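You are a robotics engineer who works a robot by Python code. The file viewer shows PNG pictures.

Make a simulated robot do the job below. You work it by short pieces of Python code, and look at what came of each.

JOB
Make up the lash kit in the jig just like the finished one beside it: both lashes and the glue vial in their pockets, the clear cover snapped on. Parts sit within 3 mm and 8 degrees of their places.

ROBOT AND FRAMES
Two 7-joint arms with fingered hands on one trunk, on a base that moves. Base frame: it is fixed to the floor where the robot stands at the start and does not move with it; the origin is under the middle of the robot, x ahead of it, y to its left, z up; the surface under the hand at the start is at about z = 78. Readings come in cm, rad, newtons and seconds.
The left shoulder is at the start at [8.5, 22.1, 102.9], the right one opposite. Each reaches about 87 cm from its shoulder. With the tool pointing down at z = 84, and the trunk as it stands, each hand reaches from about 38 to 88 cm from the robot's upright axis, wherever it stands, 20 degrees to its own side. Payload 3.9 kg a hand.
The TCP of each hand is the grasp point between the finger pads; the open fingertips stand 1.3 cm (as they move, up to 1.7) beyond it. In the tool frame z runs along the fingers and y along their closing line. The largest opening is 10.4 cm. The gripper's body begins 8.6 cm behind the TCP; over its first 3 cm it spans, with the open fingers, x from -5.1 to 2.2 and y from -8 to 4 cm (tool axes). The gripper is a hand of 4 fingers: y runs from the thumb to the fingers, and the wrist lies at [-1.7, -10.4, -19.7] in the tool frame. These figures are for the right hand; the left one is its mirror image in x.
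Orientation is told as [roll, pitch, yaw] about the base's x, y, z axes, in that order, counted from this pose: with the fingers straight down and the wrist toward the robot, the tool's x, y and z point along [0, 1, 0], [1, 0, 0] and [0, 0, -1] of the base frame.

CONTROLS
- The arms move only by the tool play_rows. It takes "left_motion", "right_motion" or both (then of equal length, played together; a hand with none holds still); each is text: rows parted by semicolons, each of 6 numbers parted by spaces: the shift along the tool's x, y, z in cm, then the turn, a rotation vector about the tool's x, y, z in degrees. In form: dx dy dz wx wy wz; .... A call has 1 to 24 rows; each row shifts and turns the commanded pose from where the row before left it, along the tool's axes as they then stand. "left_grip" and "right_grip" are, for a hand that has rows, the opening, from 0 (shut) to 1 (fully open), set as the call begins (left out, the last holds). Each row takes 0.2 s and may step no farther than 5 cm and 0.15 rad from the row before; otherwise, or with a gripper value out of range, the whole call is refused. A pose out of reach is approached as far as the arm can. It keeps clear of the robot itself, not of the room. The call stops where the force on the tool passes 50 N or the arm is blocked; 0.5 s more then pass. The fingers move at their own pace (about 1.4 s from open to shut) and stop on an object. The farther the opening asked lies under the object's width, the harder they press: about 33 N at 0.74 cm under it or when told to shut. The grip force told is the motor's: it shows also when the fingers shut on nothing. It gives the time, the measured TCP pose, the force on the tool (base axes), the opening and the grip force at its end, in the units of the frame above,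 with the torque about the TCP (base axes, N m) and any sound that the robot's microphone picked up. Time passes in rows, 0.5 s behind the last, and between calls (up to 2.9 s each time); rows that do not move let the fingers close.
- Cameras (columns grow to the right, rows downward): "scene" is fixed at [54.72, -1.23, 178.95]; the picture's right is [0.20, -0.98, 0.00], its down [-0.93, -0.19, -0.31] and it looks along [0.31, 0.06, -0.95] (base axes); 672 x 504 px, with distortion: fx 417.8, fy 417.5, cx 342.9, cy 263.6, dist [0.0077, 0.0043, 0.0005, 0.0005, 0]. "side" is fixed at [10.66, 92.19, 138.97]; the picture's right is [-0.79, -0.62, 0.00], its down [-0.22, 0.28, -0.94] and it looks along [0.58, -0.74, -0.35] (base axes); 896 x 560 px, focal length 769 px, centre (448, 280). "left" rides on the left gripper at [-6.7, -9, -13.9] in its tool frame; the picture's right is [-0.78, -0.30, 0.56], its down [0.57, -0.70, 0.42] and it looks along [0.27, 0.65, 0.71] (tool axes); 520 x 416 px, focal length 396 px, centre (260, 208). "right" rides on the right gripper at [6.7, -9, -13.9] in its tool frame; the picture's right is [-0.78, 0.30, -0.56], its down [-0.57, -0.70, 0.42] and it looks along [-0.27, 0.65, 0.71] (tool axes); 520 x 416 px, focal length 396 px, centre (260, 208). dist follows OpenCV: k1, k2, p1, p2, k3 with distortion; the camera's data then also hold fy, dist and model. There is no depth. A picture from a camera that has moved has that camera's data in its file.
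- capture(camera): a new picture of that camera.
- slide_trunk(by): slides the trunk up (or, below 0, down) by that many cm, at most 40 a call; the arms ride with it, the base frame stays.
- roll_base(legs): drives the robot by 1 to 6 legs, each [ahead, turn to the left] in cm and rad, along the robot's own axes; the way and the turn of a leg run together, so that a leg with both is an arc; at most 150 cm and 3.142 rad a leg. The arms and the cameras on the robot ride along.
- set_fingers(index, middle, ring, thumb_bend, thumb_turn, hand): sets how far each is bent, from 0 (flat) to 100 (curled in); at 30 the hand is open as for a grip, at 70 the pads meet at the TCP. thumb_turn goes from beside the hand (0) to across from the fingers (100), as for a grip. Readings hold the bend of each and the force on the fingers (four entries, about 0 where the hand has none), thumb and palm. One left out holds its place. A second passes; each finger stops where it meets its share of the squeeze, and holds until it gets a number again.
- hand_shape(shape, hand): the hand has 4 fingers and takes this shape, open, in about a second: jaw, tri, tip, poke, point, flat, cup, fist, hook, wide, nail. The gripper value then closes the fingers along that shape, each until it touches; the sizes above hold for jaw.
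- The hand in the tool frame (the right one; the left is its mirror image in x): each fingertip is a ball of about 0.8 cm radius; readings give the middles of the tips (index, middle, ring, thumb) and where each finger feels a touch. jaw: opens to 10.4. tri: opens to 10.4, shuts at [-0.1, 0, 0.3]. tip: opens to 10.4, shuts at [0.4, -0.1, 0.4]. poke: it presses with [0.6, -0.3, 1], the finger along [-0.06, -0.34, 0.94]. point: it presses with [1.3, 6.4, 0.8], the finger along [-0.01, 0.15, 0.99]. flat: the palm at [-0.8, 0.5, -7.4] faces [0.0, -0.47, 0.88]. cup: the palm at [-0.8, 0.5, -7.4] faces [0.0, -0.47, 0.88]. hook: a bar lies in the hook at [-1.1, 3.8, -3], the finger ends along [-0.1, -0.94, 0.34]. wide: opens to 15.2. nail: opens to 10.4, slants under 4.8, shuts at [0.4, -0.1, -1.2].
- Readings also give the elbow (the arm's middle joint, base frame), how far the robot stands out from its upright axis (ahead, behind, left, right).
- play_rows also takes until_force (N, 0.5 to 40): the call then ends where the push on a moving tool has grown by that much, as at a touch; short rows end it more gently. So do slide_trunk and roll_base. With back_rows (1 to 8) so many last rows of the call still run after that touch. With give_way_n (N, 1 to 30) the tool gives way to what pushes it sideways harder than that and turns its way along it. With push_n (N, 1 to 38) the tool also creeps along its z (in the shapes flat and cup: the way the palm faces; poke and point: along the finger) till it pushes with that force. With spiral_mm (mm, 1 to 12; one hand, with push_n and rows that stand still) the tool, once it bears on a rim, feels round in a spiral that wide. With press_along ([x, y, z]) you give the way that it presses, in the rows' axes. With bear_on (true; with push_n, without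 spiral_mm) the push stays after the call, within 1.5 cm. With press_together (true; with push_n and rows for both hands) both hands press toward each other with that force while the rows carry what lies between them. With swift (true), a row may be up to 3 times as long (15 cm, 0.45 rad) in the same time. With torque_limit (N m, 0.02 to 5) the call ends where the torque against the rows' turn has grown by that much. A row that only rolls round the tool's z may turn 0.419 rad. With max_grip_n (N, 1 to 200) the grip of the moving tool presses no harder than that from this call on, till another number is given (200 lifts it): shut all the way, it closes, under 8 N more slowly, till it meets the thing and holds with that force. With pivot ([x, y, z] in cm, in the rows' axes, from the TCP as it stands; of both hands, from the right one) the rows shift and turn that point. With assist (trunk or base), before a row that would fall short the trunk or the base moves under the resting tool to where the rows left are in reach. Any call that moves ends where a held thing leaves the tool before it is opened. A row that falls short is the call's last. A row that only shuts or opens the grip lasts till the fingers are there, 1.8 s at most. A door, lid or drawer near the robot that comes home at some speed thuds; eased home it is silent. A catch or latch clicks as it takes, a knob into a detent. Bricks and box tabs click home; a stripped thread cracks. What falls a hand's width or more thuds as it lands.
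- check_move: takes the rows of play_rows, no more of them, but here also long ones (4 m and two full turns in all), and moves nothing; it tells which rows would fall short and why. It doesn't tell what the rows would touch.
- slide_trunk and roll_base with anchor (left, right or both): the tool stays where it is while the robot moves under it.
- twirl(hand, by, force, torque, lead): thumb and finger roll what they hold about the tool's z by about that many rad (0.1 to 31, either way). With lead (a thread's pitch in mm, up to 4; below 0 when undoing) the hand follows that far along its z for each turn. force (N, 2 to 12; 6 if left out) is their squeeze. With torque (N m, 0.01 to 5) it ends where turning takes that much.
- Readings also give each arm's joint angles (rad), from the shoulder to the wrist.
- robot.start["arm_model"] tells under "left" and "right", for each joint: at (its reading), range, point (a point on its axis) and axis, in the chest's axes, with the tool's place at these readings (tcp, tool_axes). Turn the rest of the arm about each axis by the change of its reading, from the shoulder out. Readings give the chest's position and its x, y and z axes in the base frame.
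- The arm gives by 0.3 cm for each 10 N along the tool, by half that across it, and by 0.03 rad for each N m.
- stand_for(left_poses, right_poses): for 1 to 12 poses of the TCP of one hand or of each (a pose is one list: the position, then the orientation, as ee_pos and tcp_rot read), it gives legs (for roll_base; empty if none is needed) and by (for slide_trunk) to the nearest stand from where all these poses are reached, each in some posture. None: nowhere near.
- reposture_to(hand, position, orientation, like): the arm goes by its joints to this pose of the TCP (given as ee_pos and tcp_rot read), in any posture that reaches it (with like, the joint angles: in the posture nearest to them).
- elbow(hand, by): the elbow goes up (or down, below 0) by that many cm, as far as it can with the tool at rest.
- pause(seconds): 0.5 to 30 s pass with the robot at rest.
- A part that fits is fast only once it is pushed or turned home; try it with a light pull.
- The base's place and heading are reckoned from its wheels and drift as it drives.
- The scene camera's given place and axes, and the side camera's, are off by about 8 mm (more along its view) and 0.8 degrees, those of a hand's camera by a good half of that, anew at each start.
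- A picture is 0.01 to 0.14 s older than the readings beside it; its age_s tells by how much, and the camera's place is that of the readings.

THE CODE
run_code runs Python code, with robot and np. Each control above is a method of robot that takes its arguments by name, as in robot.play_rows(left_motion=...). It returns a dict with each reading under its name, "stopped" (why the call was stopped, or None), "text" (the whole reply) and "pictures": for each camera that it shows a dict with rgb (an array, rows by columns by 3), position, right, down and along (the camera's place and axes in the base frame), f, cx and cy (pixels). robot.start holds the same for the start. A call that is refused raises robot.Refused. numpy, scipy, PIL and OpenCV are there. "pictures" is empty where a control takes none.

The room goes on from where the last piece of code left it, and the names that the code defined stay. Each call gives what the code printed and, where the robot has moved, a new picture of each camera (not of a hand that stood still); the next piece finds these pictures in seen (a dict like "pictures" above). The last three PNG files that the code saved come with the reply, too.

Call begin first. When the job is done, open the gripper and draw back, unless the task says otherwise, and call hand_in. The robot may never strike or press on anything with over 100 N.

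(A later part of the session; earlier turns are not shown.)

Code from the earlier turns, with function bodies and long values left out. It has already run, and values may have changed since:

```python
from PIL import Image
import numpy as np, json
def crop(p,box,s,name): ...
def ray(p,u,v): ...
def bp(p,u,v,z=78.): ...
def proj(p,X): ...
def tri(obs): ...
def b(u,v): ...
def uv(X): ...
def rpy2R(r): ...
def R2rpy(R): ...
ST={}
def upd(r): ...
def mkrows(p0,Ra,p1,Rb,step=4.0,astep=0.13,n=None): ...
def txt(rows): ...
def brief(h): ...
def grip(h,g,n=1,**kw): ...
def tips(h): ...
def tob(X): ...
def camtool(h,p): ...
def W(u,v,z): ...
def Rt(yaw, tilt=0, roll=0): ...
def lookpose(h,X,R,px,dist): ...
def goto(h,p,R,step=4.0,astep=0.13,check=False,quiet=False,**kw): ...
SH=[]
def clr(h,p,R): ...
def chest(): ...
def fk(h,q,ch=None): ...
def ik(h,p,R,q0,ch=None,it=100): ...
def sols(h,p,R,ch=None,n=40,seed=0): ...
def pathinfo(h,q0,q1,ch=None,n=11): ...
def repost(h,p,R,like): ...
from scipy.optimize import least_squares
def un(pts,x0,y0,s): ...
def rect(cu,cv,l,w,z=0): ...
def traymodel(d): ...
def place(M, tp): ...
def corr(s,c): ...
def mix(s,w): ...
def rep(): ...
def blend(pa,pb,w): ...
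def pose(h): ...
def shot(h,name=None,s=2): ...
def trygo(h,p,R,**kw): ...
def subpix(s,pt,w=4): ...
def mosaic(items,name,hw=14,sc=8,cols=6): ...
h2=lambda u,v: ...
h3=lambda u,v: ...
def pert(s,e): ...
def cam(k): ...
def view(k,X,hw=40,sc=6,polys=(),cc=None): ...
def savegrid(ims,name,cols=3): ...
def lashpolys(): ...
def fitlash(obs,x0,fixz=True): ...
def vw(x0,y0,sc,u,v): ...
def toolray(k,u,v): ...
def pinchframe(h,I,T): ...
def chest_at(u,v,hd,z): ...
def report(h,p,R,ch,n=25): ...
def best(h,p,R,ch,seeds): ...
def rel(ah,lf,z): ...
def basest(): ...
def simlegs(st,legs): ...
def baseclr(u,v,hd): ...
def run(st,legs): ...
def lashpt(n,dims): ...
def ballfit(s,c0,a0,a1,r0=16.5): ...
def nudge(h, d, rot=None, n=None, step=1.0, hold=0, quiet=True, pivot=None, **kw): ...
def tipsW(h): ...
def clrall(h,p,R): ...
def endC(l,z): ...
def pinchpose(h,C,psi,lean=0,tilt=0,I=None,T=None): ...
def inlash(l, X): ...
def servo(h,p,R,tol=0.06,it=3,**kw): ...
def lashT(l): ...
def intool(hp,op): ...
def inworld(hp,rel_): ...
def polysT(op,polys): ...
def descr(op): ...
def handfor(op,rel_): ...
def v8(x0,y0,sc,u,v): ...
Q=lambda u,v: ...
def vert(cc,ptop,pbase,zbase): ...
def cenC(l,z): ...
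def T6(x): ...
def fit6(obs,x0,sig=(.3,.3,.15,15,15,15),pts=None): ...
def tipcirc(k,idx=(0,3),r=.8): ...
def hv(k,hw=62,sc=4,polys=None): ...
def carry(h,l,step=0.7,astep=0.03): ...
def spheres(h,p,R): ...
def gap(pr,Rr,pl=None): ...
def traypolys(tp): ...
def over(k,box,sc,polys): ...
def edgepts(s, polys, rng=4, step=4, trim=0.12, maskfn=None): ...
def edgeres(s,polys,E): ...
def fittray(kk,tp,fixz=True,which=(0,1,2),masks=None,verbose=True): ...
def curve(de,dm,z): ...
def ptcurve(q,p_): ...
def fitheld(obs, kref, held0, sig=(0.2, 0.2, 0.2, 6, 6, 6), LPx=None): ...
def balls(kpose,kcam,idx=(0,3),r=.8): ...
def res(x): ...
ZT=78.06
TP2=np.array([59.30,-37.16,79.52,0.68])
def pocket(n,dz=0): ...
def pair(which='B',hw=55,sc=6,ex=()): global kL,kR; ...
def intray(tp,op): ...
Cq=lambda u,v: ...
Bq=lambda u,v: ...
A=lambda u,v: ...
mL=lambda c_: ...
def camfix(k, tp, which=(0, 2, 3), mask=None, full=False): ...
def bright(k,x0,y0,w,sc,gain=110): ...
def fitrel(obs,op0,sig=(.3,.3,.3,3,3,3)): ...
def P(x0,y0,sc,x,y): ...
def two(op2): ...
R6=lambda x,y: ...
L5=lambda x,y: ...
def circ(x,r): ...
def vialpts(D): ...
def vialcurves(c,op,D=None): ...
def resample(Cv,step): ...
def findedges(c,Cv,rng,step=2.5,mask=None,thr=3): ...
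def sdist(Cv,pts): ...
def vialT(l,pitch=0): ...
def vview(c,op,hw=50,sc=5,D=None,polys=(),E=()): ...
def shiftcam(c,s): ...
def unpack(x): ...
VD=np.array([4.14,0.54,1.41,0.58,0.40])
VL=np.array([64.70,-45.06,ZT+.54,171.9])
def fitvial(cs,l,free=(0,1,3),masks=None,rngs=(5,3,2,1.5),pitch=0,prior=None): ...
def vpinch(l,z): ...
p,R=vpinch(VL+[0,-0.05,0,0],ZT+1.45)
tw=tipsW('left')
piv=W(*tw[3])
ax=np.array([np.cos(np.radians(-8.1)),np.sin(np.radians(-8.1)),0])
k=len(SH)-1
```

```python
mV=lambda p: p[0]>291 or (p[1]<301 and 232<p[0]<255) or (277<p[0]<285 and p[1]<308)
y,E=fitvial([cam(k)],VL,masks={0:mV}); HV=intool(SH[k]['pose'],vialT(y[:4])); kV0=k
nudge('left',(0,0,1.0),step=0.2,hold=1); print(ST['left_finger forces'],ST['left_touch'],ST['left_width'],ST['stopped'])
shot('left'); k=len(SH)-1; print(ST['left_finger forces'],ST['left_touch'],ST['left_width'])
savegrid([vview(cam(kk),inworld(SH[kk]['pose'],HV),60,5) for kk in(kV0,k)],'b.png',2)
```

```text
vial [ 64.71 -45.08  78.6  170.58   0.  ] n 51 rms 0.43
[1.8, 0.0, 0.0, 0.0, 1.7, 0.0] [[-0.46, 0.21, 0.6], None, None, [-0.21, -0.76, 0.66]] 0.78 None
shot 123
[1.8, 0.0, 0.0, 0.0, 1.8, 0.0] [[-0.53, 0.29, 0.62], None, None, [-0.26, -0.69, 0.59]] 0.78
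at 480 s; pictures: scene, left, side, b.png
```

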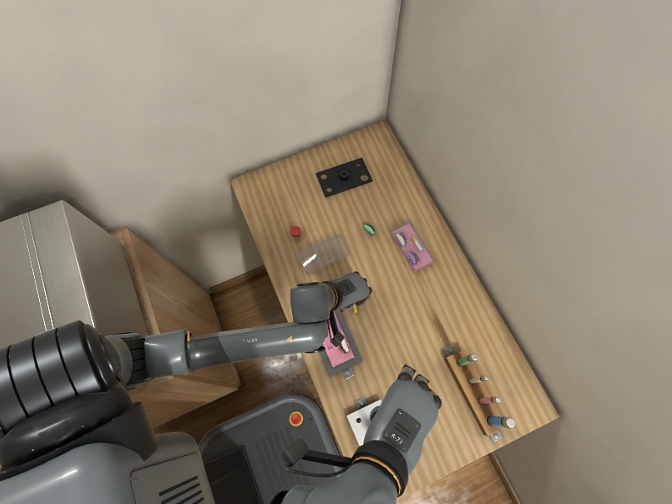

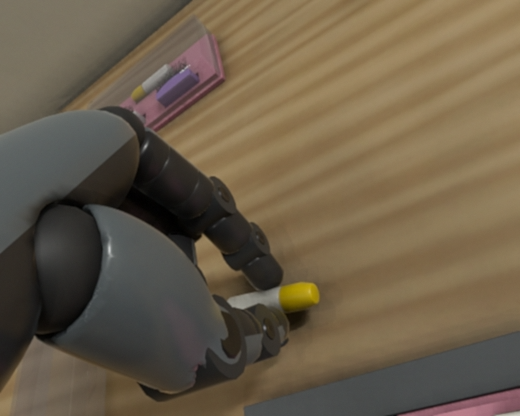

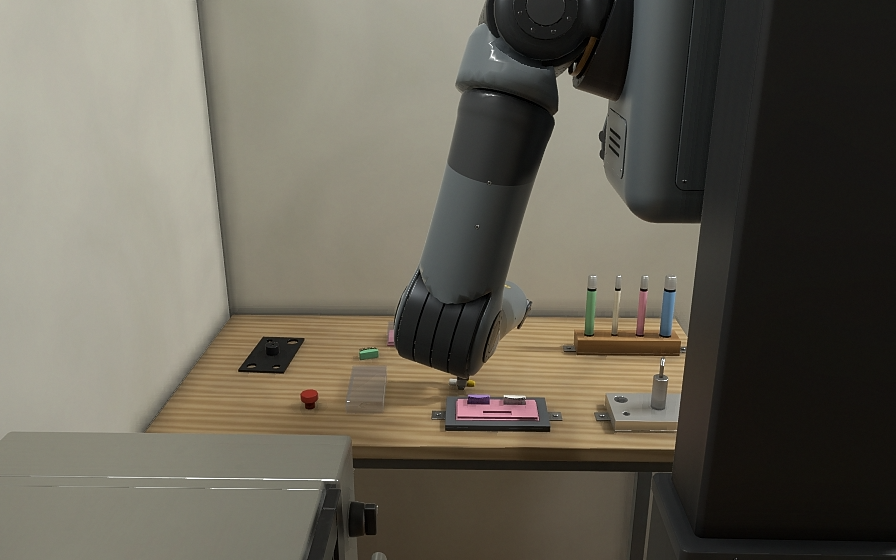

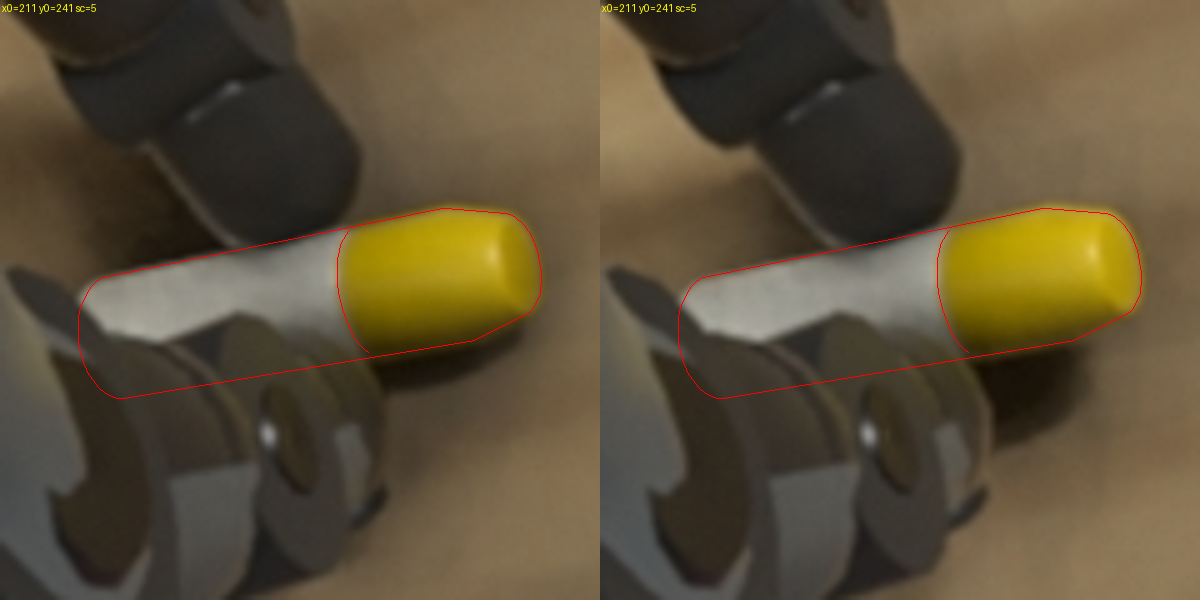

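```python
def vpocket(dz):  # dz: height of the vial's underside over the plateau
    X=uv(place(np.array([[0,1.52,0]]),TP2)[0]); return np.array([X[0],X[1],TP2[2]+dz+VD[1],180+TP2[3]])
def vcarry(l,step=0.7):
    p,R=handfor(vialT(l),HV); ok=trygo('left',p,R,step=step,astep=0.03); print('  q',ST['left_joint angles'],ST['left_finger forces'],ST['left_width']); return ok and not ST['stopped']
print(gap(*pose('right'),handfor(vialT(vpocket(2.5)),HV)))
nudge('left',(0,0,3.0),step=0.5); print(ST['left_finger forces'],ST['stopped'])
ok=not ST['stopped'] and vcarry(vpocket(2.6))
if ok: ok=vcarry(vpocket(1.5),0.4)
shot('left','a.png'); k=len(SH)-1
Image.fromarray(vview(cam(k),inworld(SH[k]['pose'],HV),90,6,polys=traypolys(TP2))).save('b.png')
```

```text
hands 16.6 obst 25.1 low 114.0
[1.8, 0.1, 0.1, 0.0, 1.8, 0.0] None
left pos [69.33  6.13 83.58] uv [ 59.69 -35.79  83.58] rpy° [  0.57   1.26 -31.23] F [-0.2, -0.5, 0.4] w 0.78 g 2.6 elb uv [ 61.62   7.35 111.72] stop None
  q [-0.625, 0.225, -0.421, 1.977, -0.52, -0.892, 0.923] [1.8, 0.1, 0.1, 0.0, 1.8, 0.1] 0.78
left pos [69.11  6.14 82.23] uv [ 59.52 -35.65  82.23] rpy° [  0.52   1.32 -31.17] F [0.5, -0.2, -0.3] w 0.78 g 2.5 elb uv [ 61.51   6.96 111.39] stop None
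  q [-0.62, 0.215, -0.417, 1.934, -0.538, -0.859, 0.941] [1.8, 0.0, 0.0, 0.0, 1.8, 0.0] 0.78
shot 124
at 487 s; pictures: scene, left, side, a.png, b.png
```

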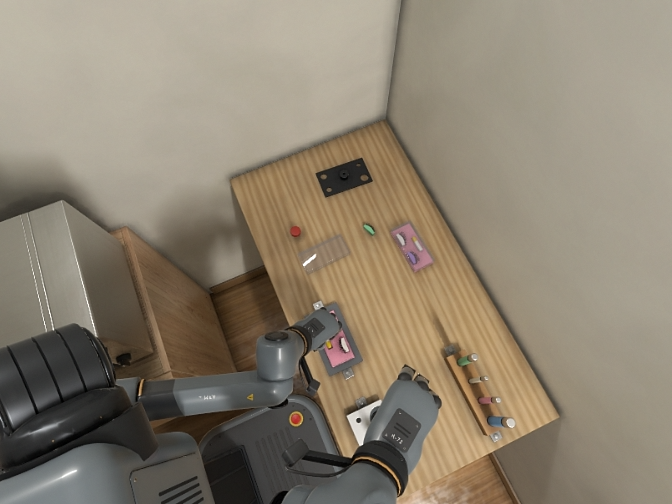

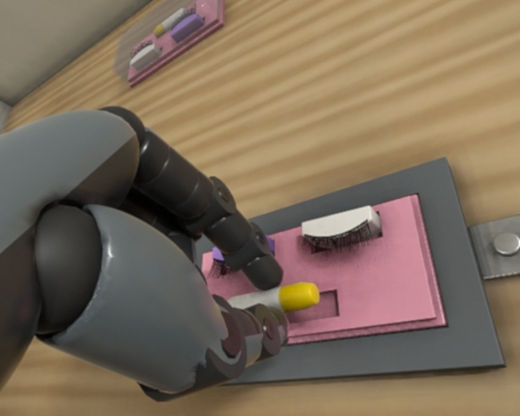

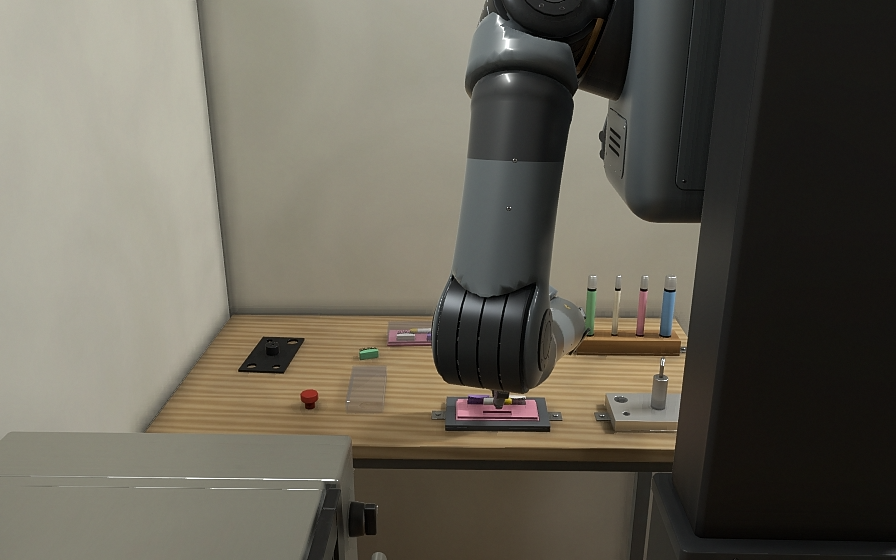

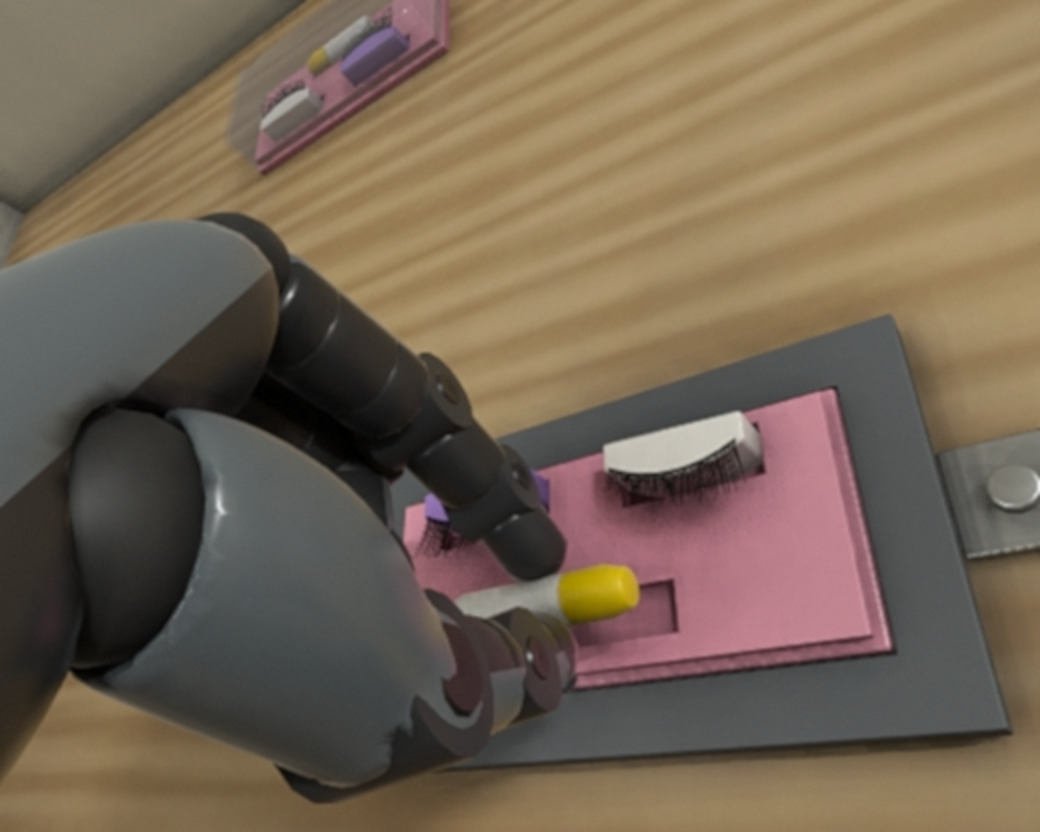

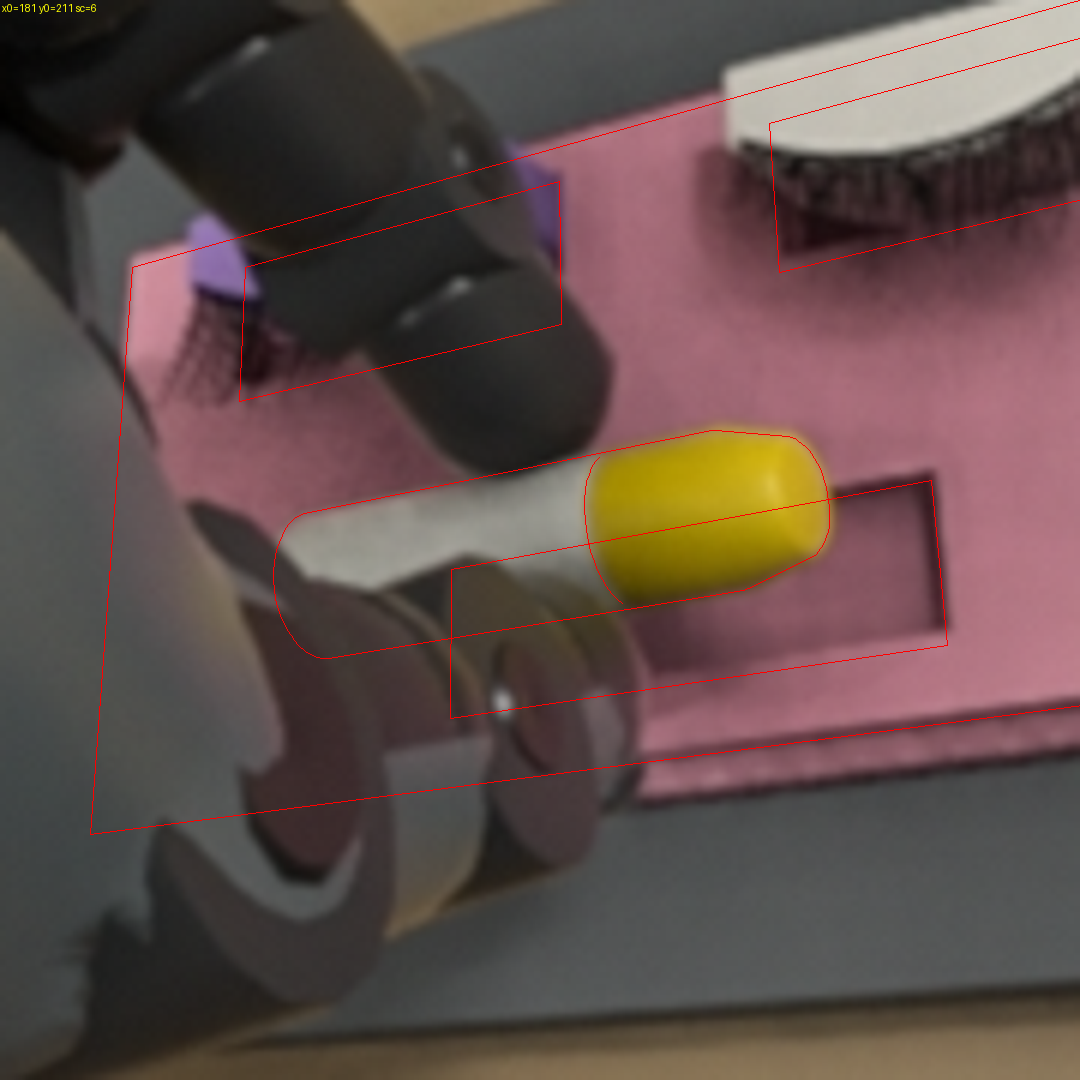

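```python
ks=[119,120,121,64,116]; MS={119:lambda p:p[1]<320 or p[0]>296,120:lambda p:p[1]<306 or p[0]>290,121:lambda p:(p[1]<304 and not 250<p[0]<275) or p[0]>290}
x=np.r_[VL[[0,1,3]],VD,np.zeros(2*len(ks))]; CC={k:cam(k) for k in ks}
for rng in(4,2.5,2,1.5):
    op,D,cs=unpack(x); E={k:[findedges(cs[k],Cv,rng,mask=MS.get(k),step=1.5) for Cv in vialcurves(cs[k],op,D)] for k in ks}
    def r(x):
        op,D,cs=unpack(x); o=[]
        for k in ks:
            for Cv,e in zip(vialcurves(cs[k],op,D),E[k]): o.append(sdist(Cv,e))
        return np.r_[np.concatenate(o),x[8:]*0.5]
    f=least_squares(r,x,loss='soft_l1',f_scale=.4,x_scale=np.r_[.05,.05,1,[.05]*5,[1]*(2*len(ks))]); x=f.x
print(x[:8],x[8:],np.sqrt(np.mean(f.fun**2))); VD=x[3:8].copy()
y,E=fitvial([cam(kV0)],VL,masks={0:mV}); HV=intool(SH[kV0]['pose'],vialT(y[:4]))
ok=vcarry(vpocket(0.35),0.25)
shot('left'); k=len(SH)-1
mT=lambda c_: c_[0]>325 or (c_[0]>296 and c_[1]>318)
t=fittray([k],TP2,which=(2,3),masks={k:mT}); print(intray(t,inworld(SH[k]['pose'],HV)))
t2=fittray([k],TP2,which=(2,3),masks={k:mT},fixz=False); print(intray(t2,inworld(SH[k]['pose'],HV)))
Image.fromarray(vview(cam(k),inworld(SH[k]['pose'],HV),75,8,polys=traypolys(t))).save('b.png'); crop(SH[k],(180,170,480,390),4,'a.png')
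```

```text
[ 64.64 -44.96 171.66   4.12   0.55   1.35   0.5    0.42] [-1.53 -2.19 -2.95 -2.84 -2.1  -1.97  0.25  0.53  1.83 -0.72] 0.37502449488265266
vial [ 64.73 -45.07  78.6  170.39   0.  ] n 51 rms 0.29
left pos [69.2   6.33 81.05] uv [ 59.7  -35.55  81.05] rpy° [  0.52   1.32 -31.17] F [0.1, 0.8, 0.1] w 0.78 g 2.7 elb uv [ 61.03   6.82 111.28] stop None
  q [-0.611, 0.206, -0.412, 1.888, -0.552, -0.829, 0.958] [1.8, 0.0, 0.1, 0.0, 1.6, 0.1] 0.78
shot 125
tray [125] [ 59.26 -37.17  79.52   0.53] n 80 rms 0.22
[  0.04   1.62   0.85   0.04   0.1  179.91]
tray [125] [ 59.16 -37.06  79.99   0.55] n 82 rms 0.45
[  0.13   1.5    0.38   0.04   0.1  179.89]
at 489 s; pictures: scene, left, side, b.png, a.png
```

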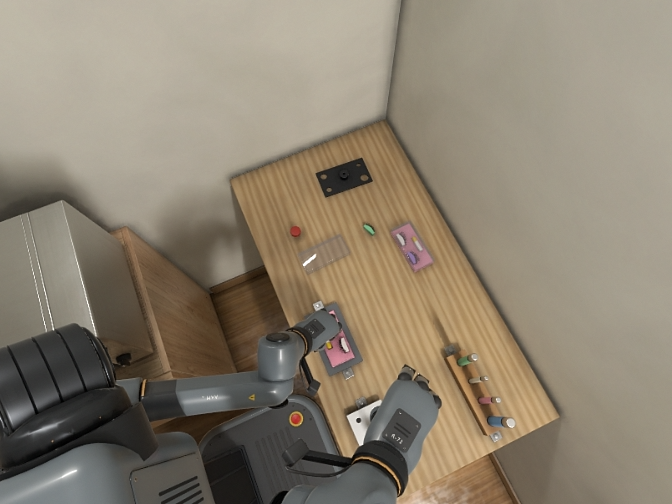

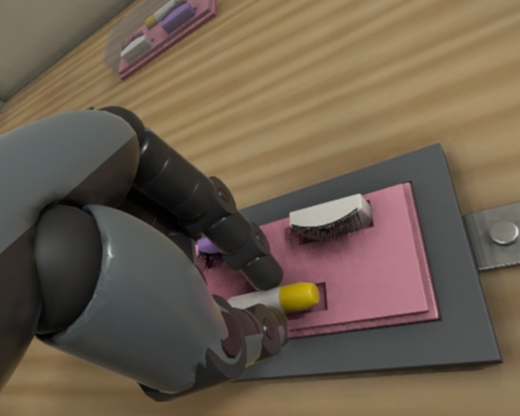

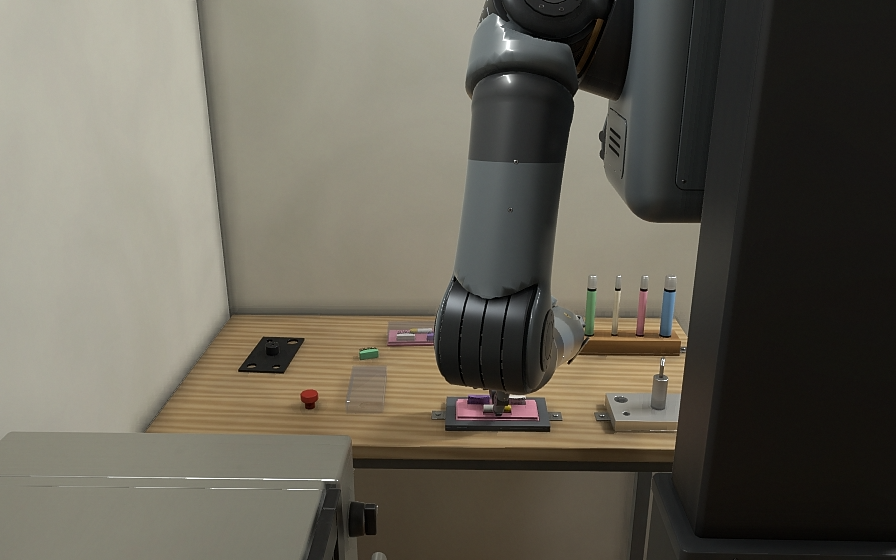

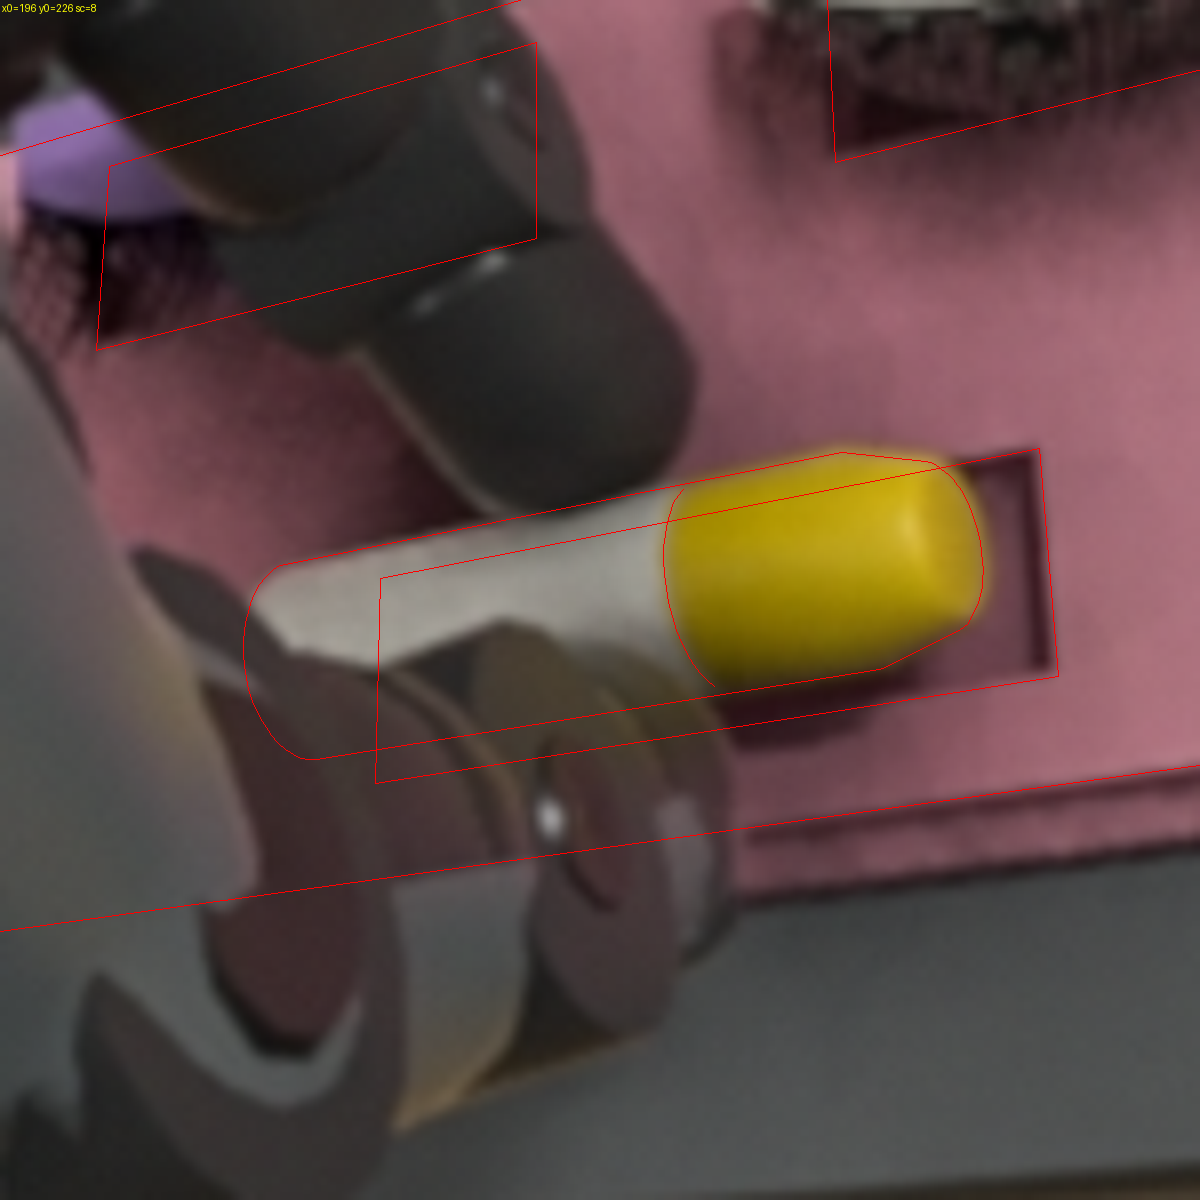

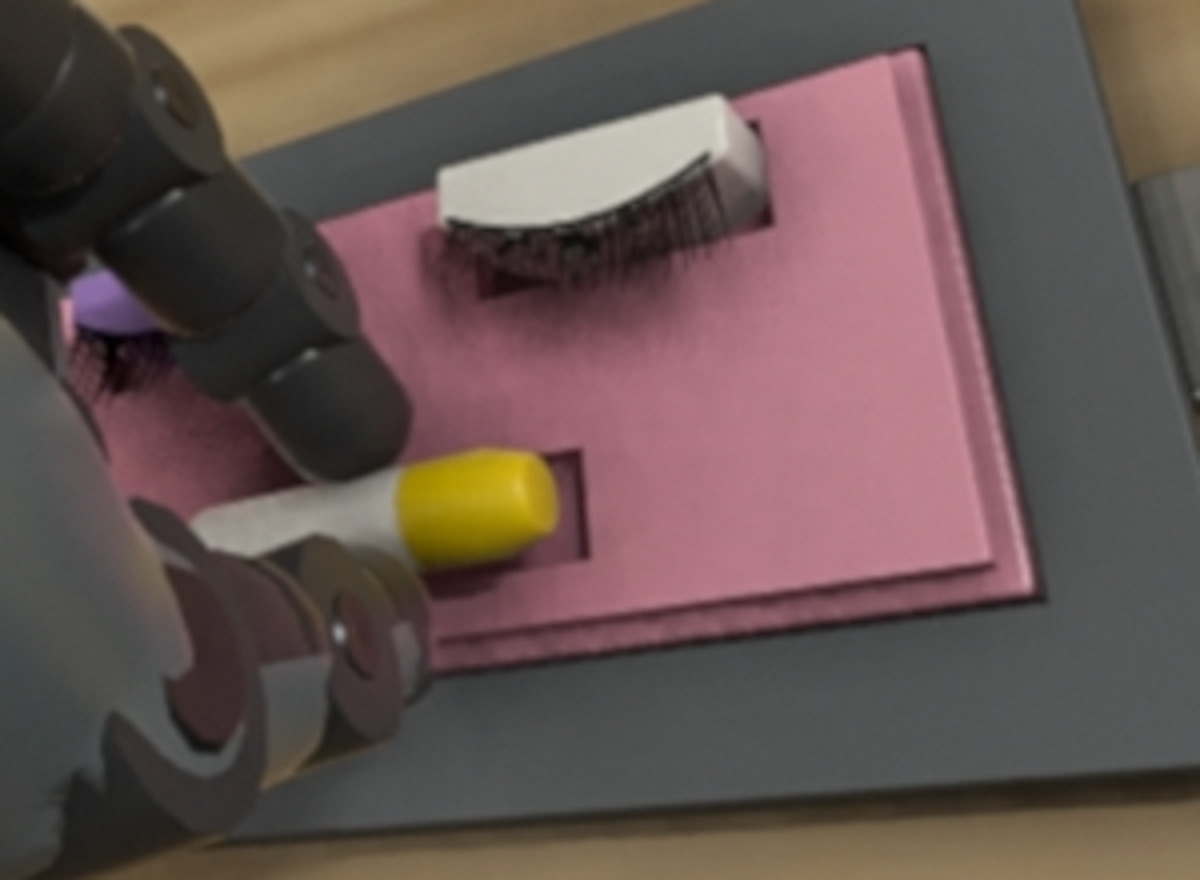

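```python
opv=inworld(pose('left'),HV)
nudge('left',(-0.03,-0.10,0),rot=(-4,0,0),pivot=opv[0],n=4,hold=1)
def vmeas():
    global k,t
    shot('left'); k=len(SH)-1
    t=fittray([k],TP2,which=(2,3),masks={k:mT}); o=inworld(SH[k]['pose'],HV); y,E=fitvial([cam(k)],np.r_[uv(o[0]),descr(o)[5]],masks={0:mV},rngs=(2.5,1.5))
    print('held',intray(t,o),'refit',intray(t,vialT(y[:4])), ST['left_finger forces'],ST['left_touch'],ST['left_wrist_force'])
    Image.fromarray(vview(cam(k),o,75,8,polys=traypolys(t))).save('b.png')
vmeas()
```

```text
shot 126
tray [126] [ 59.28 -37.2   79.52   0.57] n 80 rms 0.27
vial [  59.24  -35.68   80.4  -178.64    0.  ] n 48 rms 0.29
held [  -0.      1.52    0.88    3.9    -0.03 -179.71] refit [  -0.02    1.52    0.88    0.      0.   -179.21] [1.7, 0.1, 0.0, 0.0, 1.7, 0.1] [[-0.51, 0.22, 0.64], None, None, [-0.19, -0.68, 0.59]] [-0.2, 0.0, 0.2]
at 490 s; pictures: scene, left, side, b.png
```

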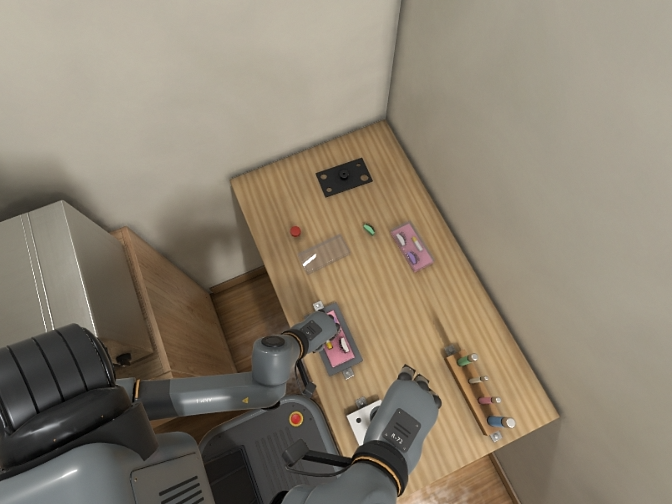

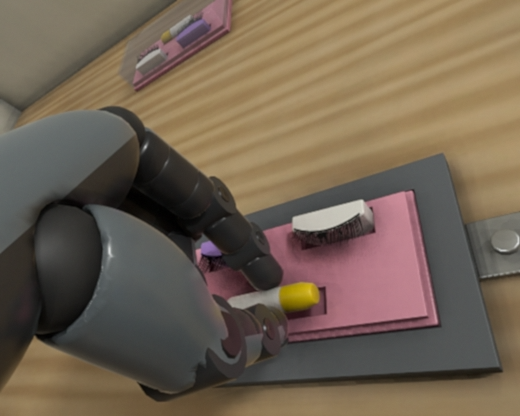

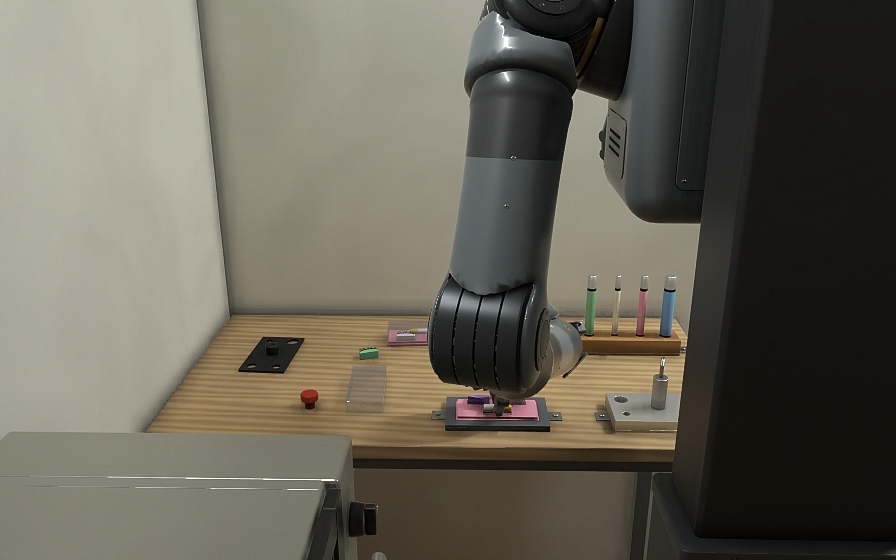

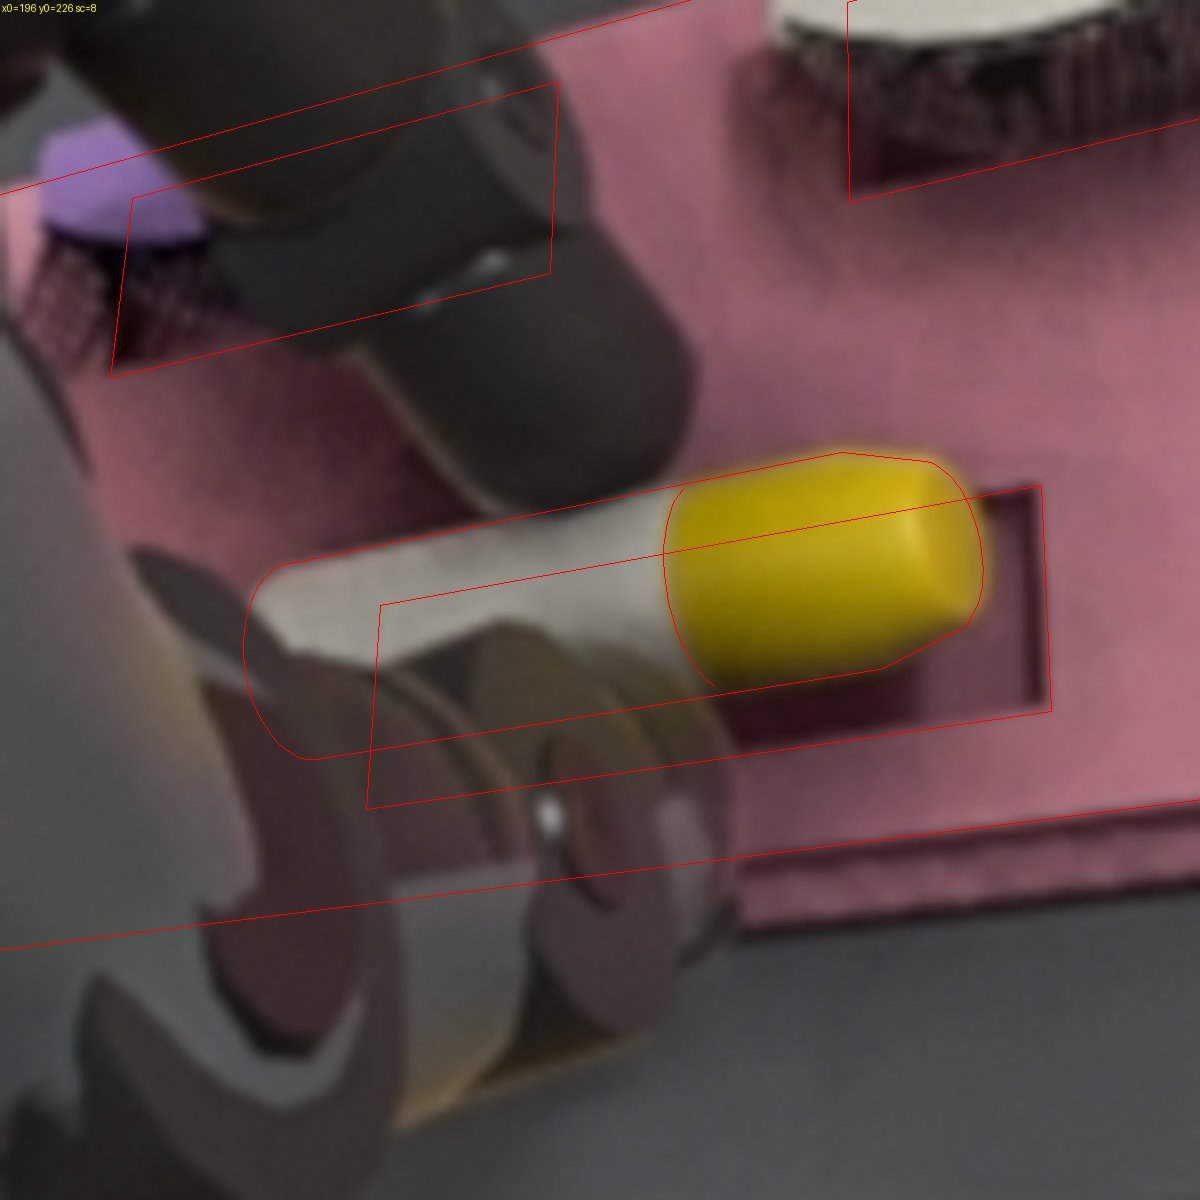

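```python
r=nudge('left',(0,0,-0.65),step=0.03,until_force=1.5); brief('left'); print(tipsW('left'))
vmeas()
```

```text
left pos [69.2   6.1  80.69] uv [ 59.57 -35.74  80.69] rpy° [ -1.09  -2.23 -30.83] F [0.0, -0.4, 0.4] w 0.78 g 2.4 elb uv [ 61.96   7.59 111.75] stop stopped in row 20 (left hand): the force on the tool changed by as much as was asked; the commanded pose now lies on the row's line, as far along as the tool got
[[ 59.4  -36.89  80.29]
 [ 60.52 -34.88  85.7 ]
 [ 62.14 -33.74  86.31]
 [ 59.12 -34.56  80.3 ]]
shot 127
tray [127] [ 59.28 -37.19  79.52   0.72] n 71 rms 0.10
vial [  59.23  -35.71   79.94 -178.61    0.  ] n 47 rms 0.25
held [  -0.01    1.47    0.42    3.87   -0.03 -179.87] refit [  -0.03    1.48    0.42    0.      0.   -179.33] [2.5, 0.1, 0.1, 0.0, 1.7, 0.1] [[-0.69, 0.51, 0.78], None, None, [-0.15, -0.69, 0.63]] [-0.2, 0.2, 1.1]
at 495 s; pictures: scene, left, side, b.png
```

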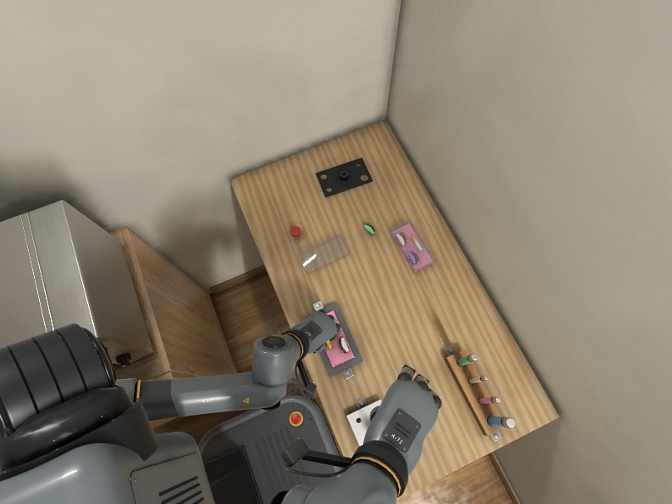

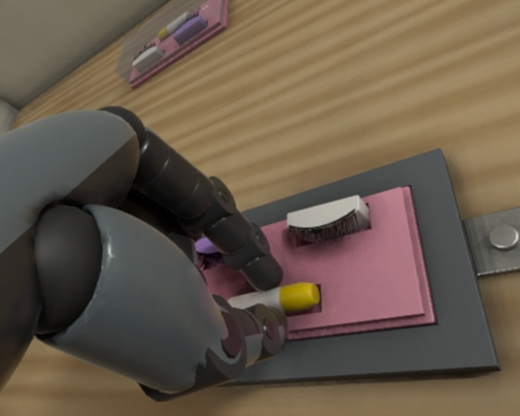

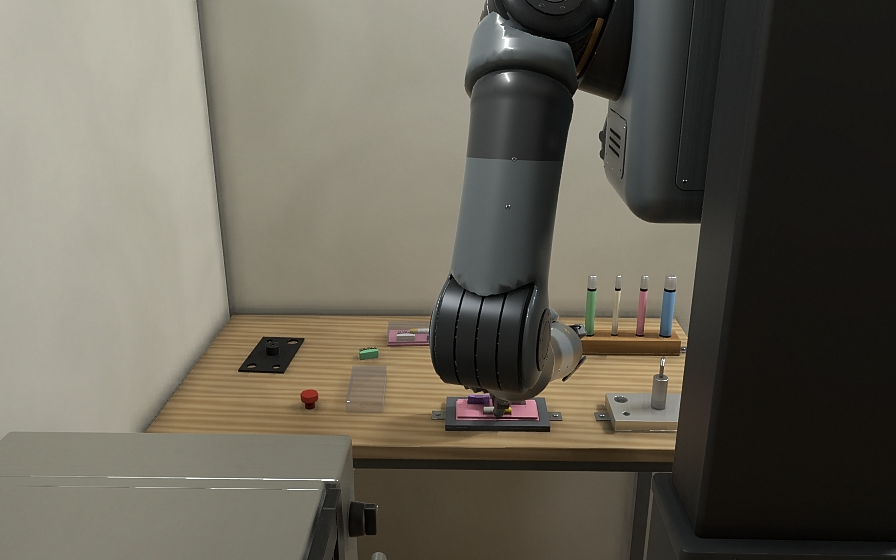

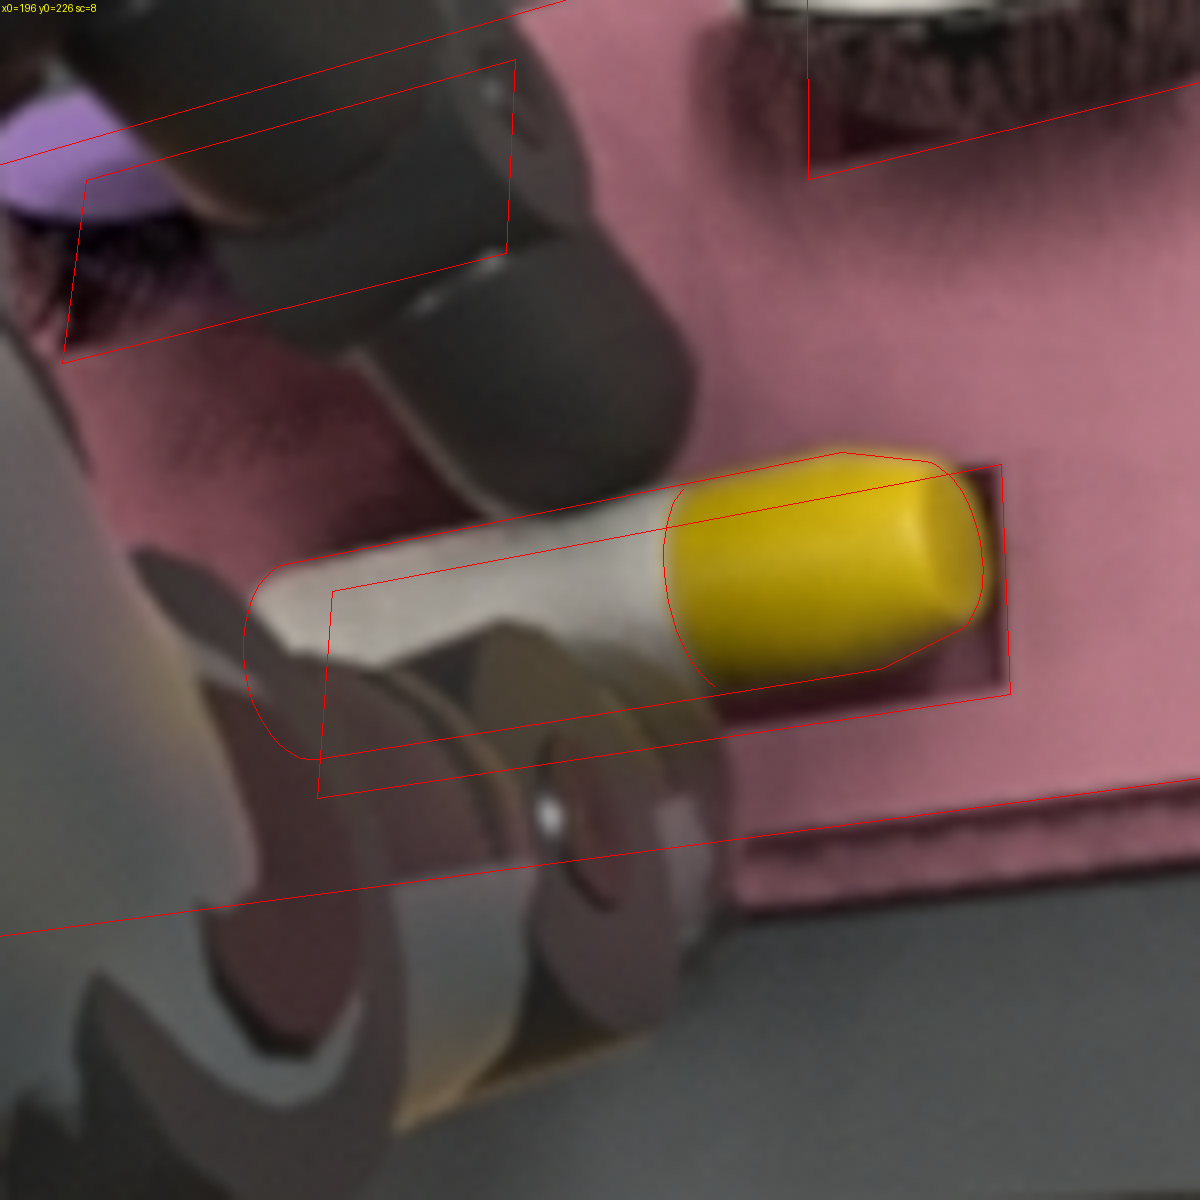

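```python
nudge('left',(0,0,0.03),n=1)
grip('left',0.125,3); print(ST['left_finger forces'],ST['left_width'])
nudge('left',(0,0,0.5),step=0.1); nudge('left',(0,0,3),step=0.5); nudge('left',(2.5,0,2),step=1,hold=1); brief('left')
shot('left','a.png'); k=len(SH)-1
Image.fromarray(vview(cam(k),vialT(vpocket(-0.3)),75,8,polys=traypolys(TP2))).save('b.png')
```

```text
[0.1, 0.1, 0.1, 0.0, 0.0, 0.0] 1.03
left pos [71.02  7.61 86.26] uv [ 61.93 -35.59  86.26] rpy° [ -1.09  -2.23 -30.83] F [0.4, 0.1, 0.2] w 1.38 g 0.1 elb uv [ 63.54   9.14 113.3 ] stop None
shot 128
at 502 s; pictures: scene, left, side, a.png, b.png
```

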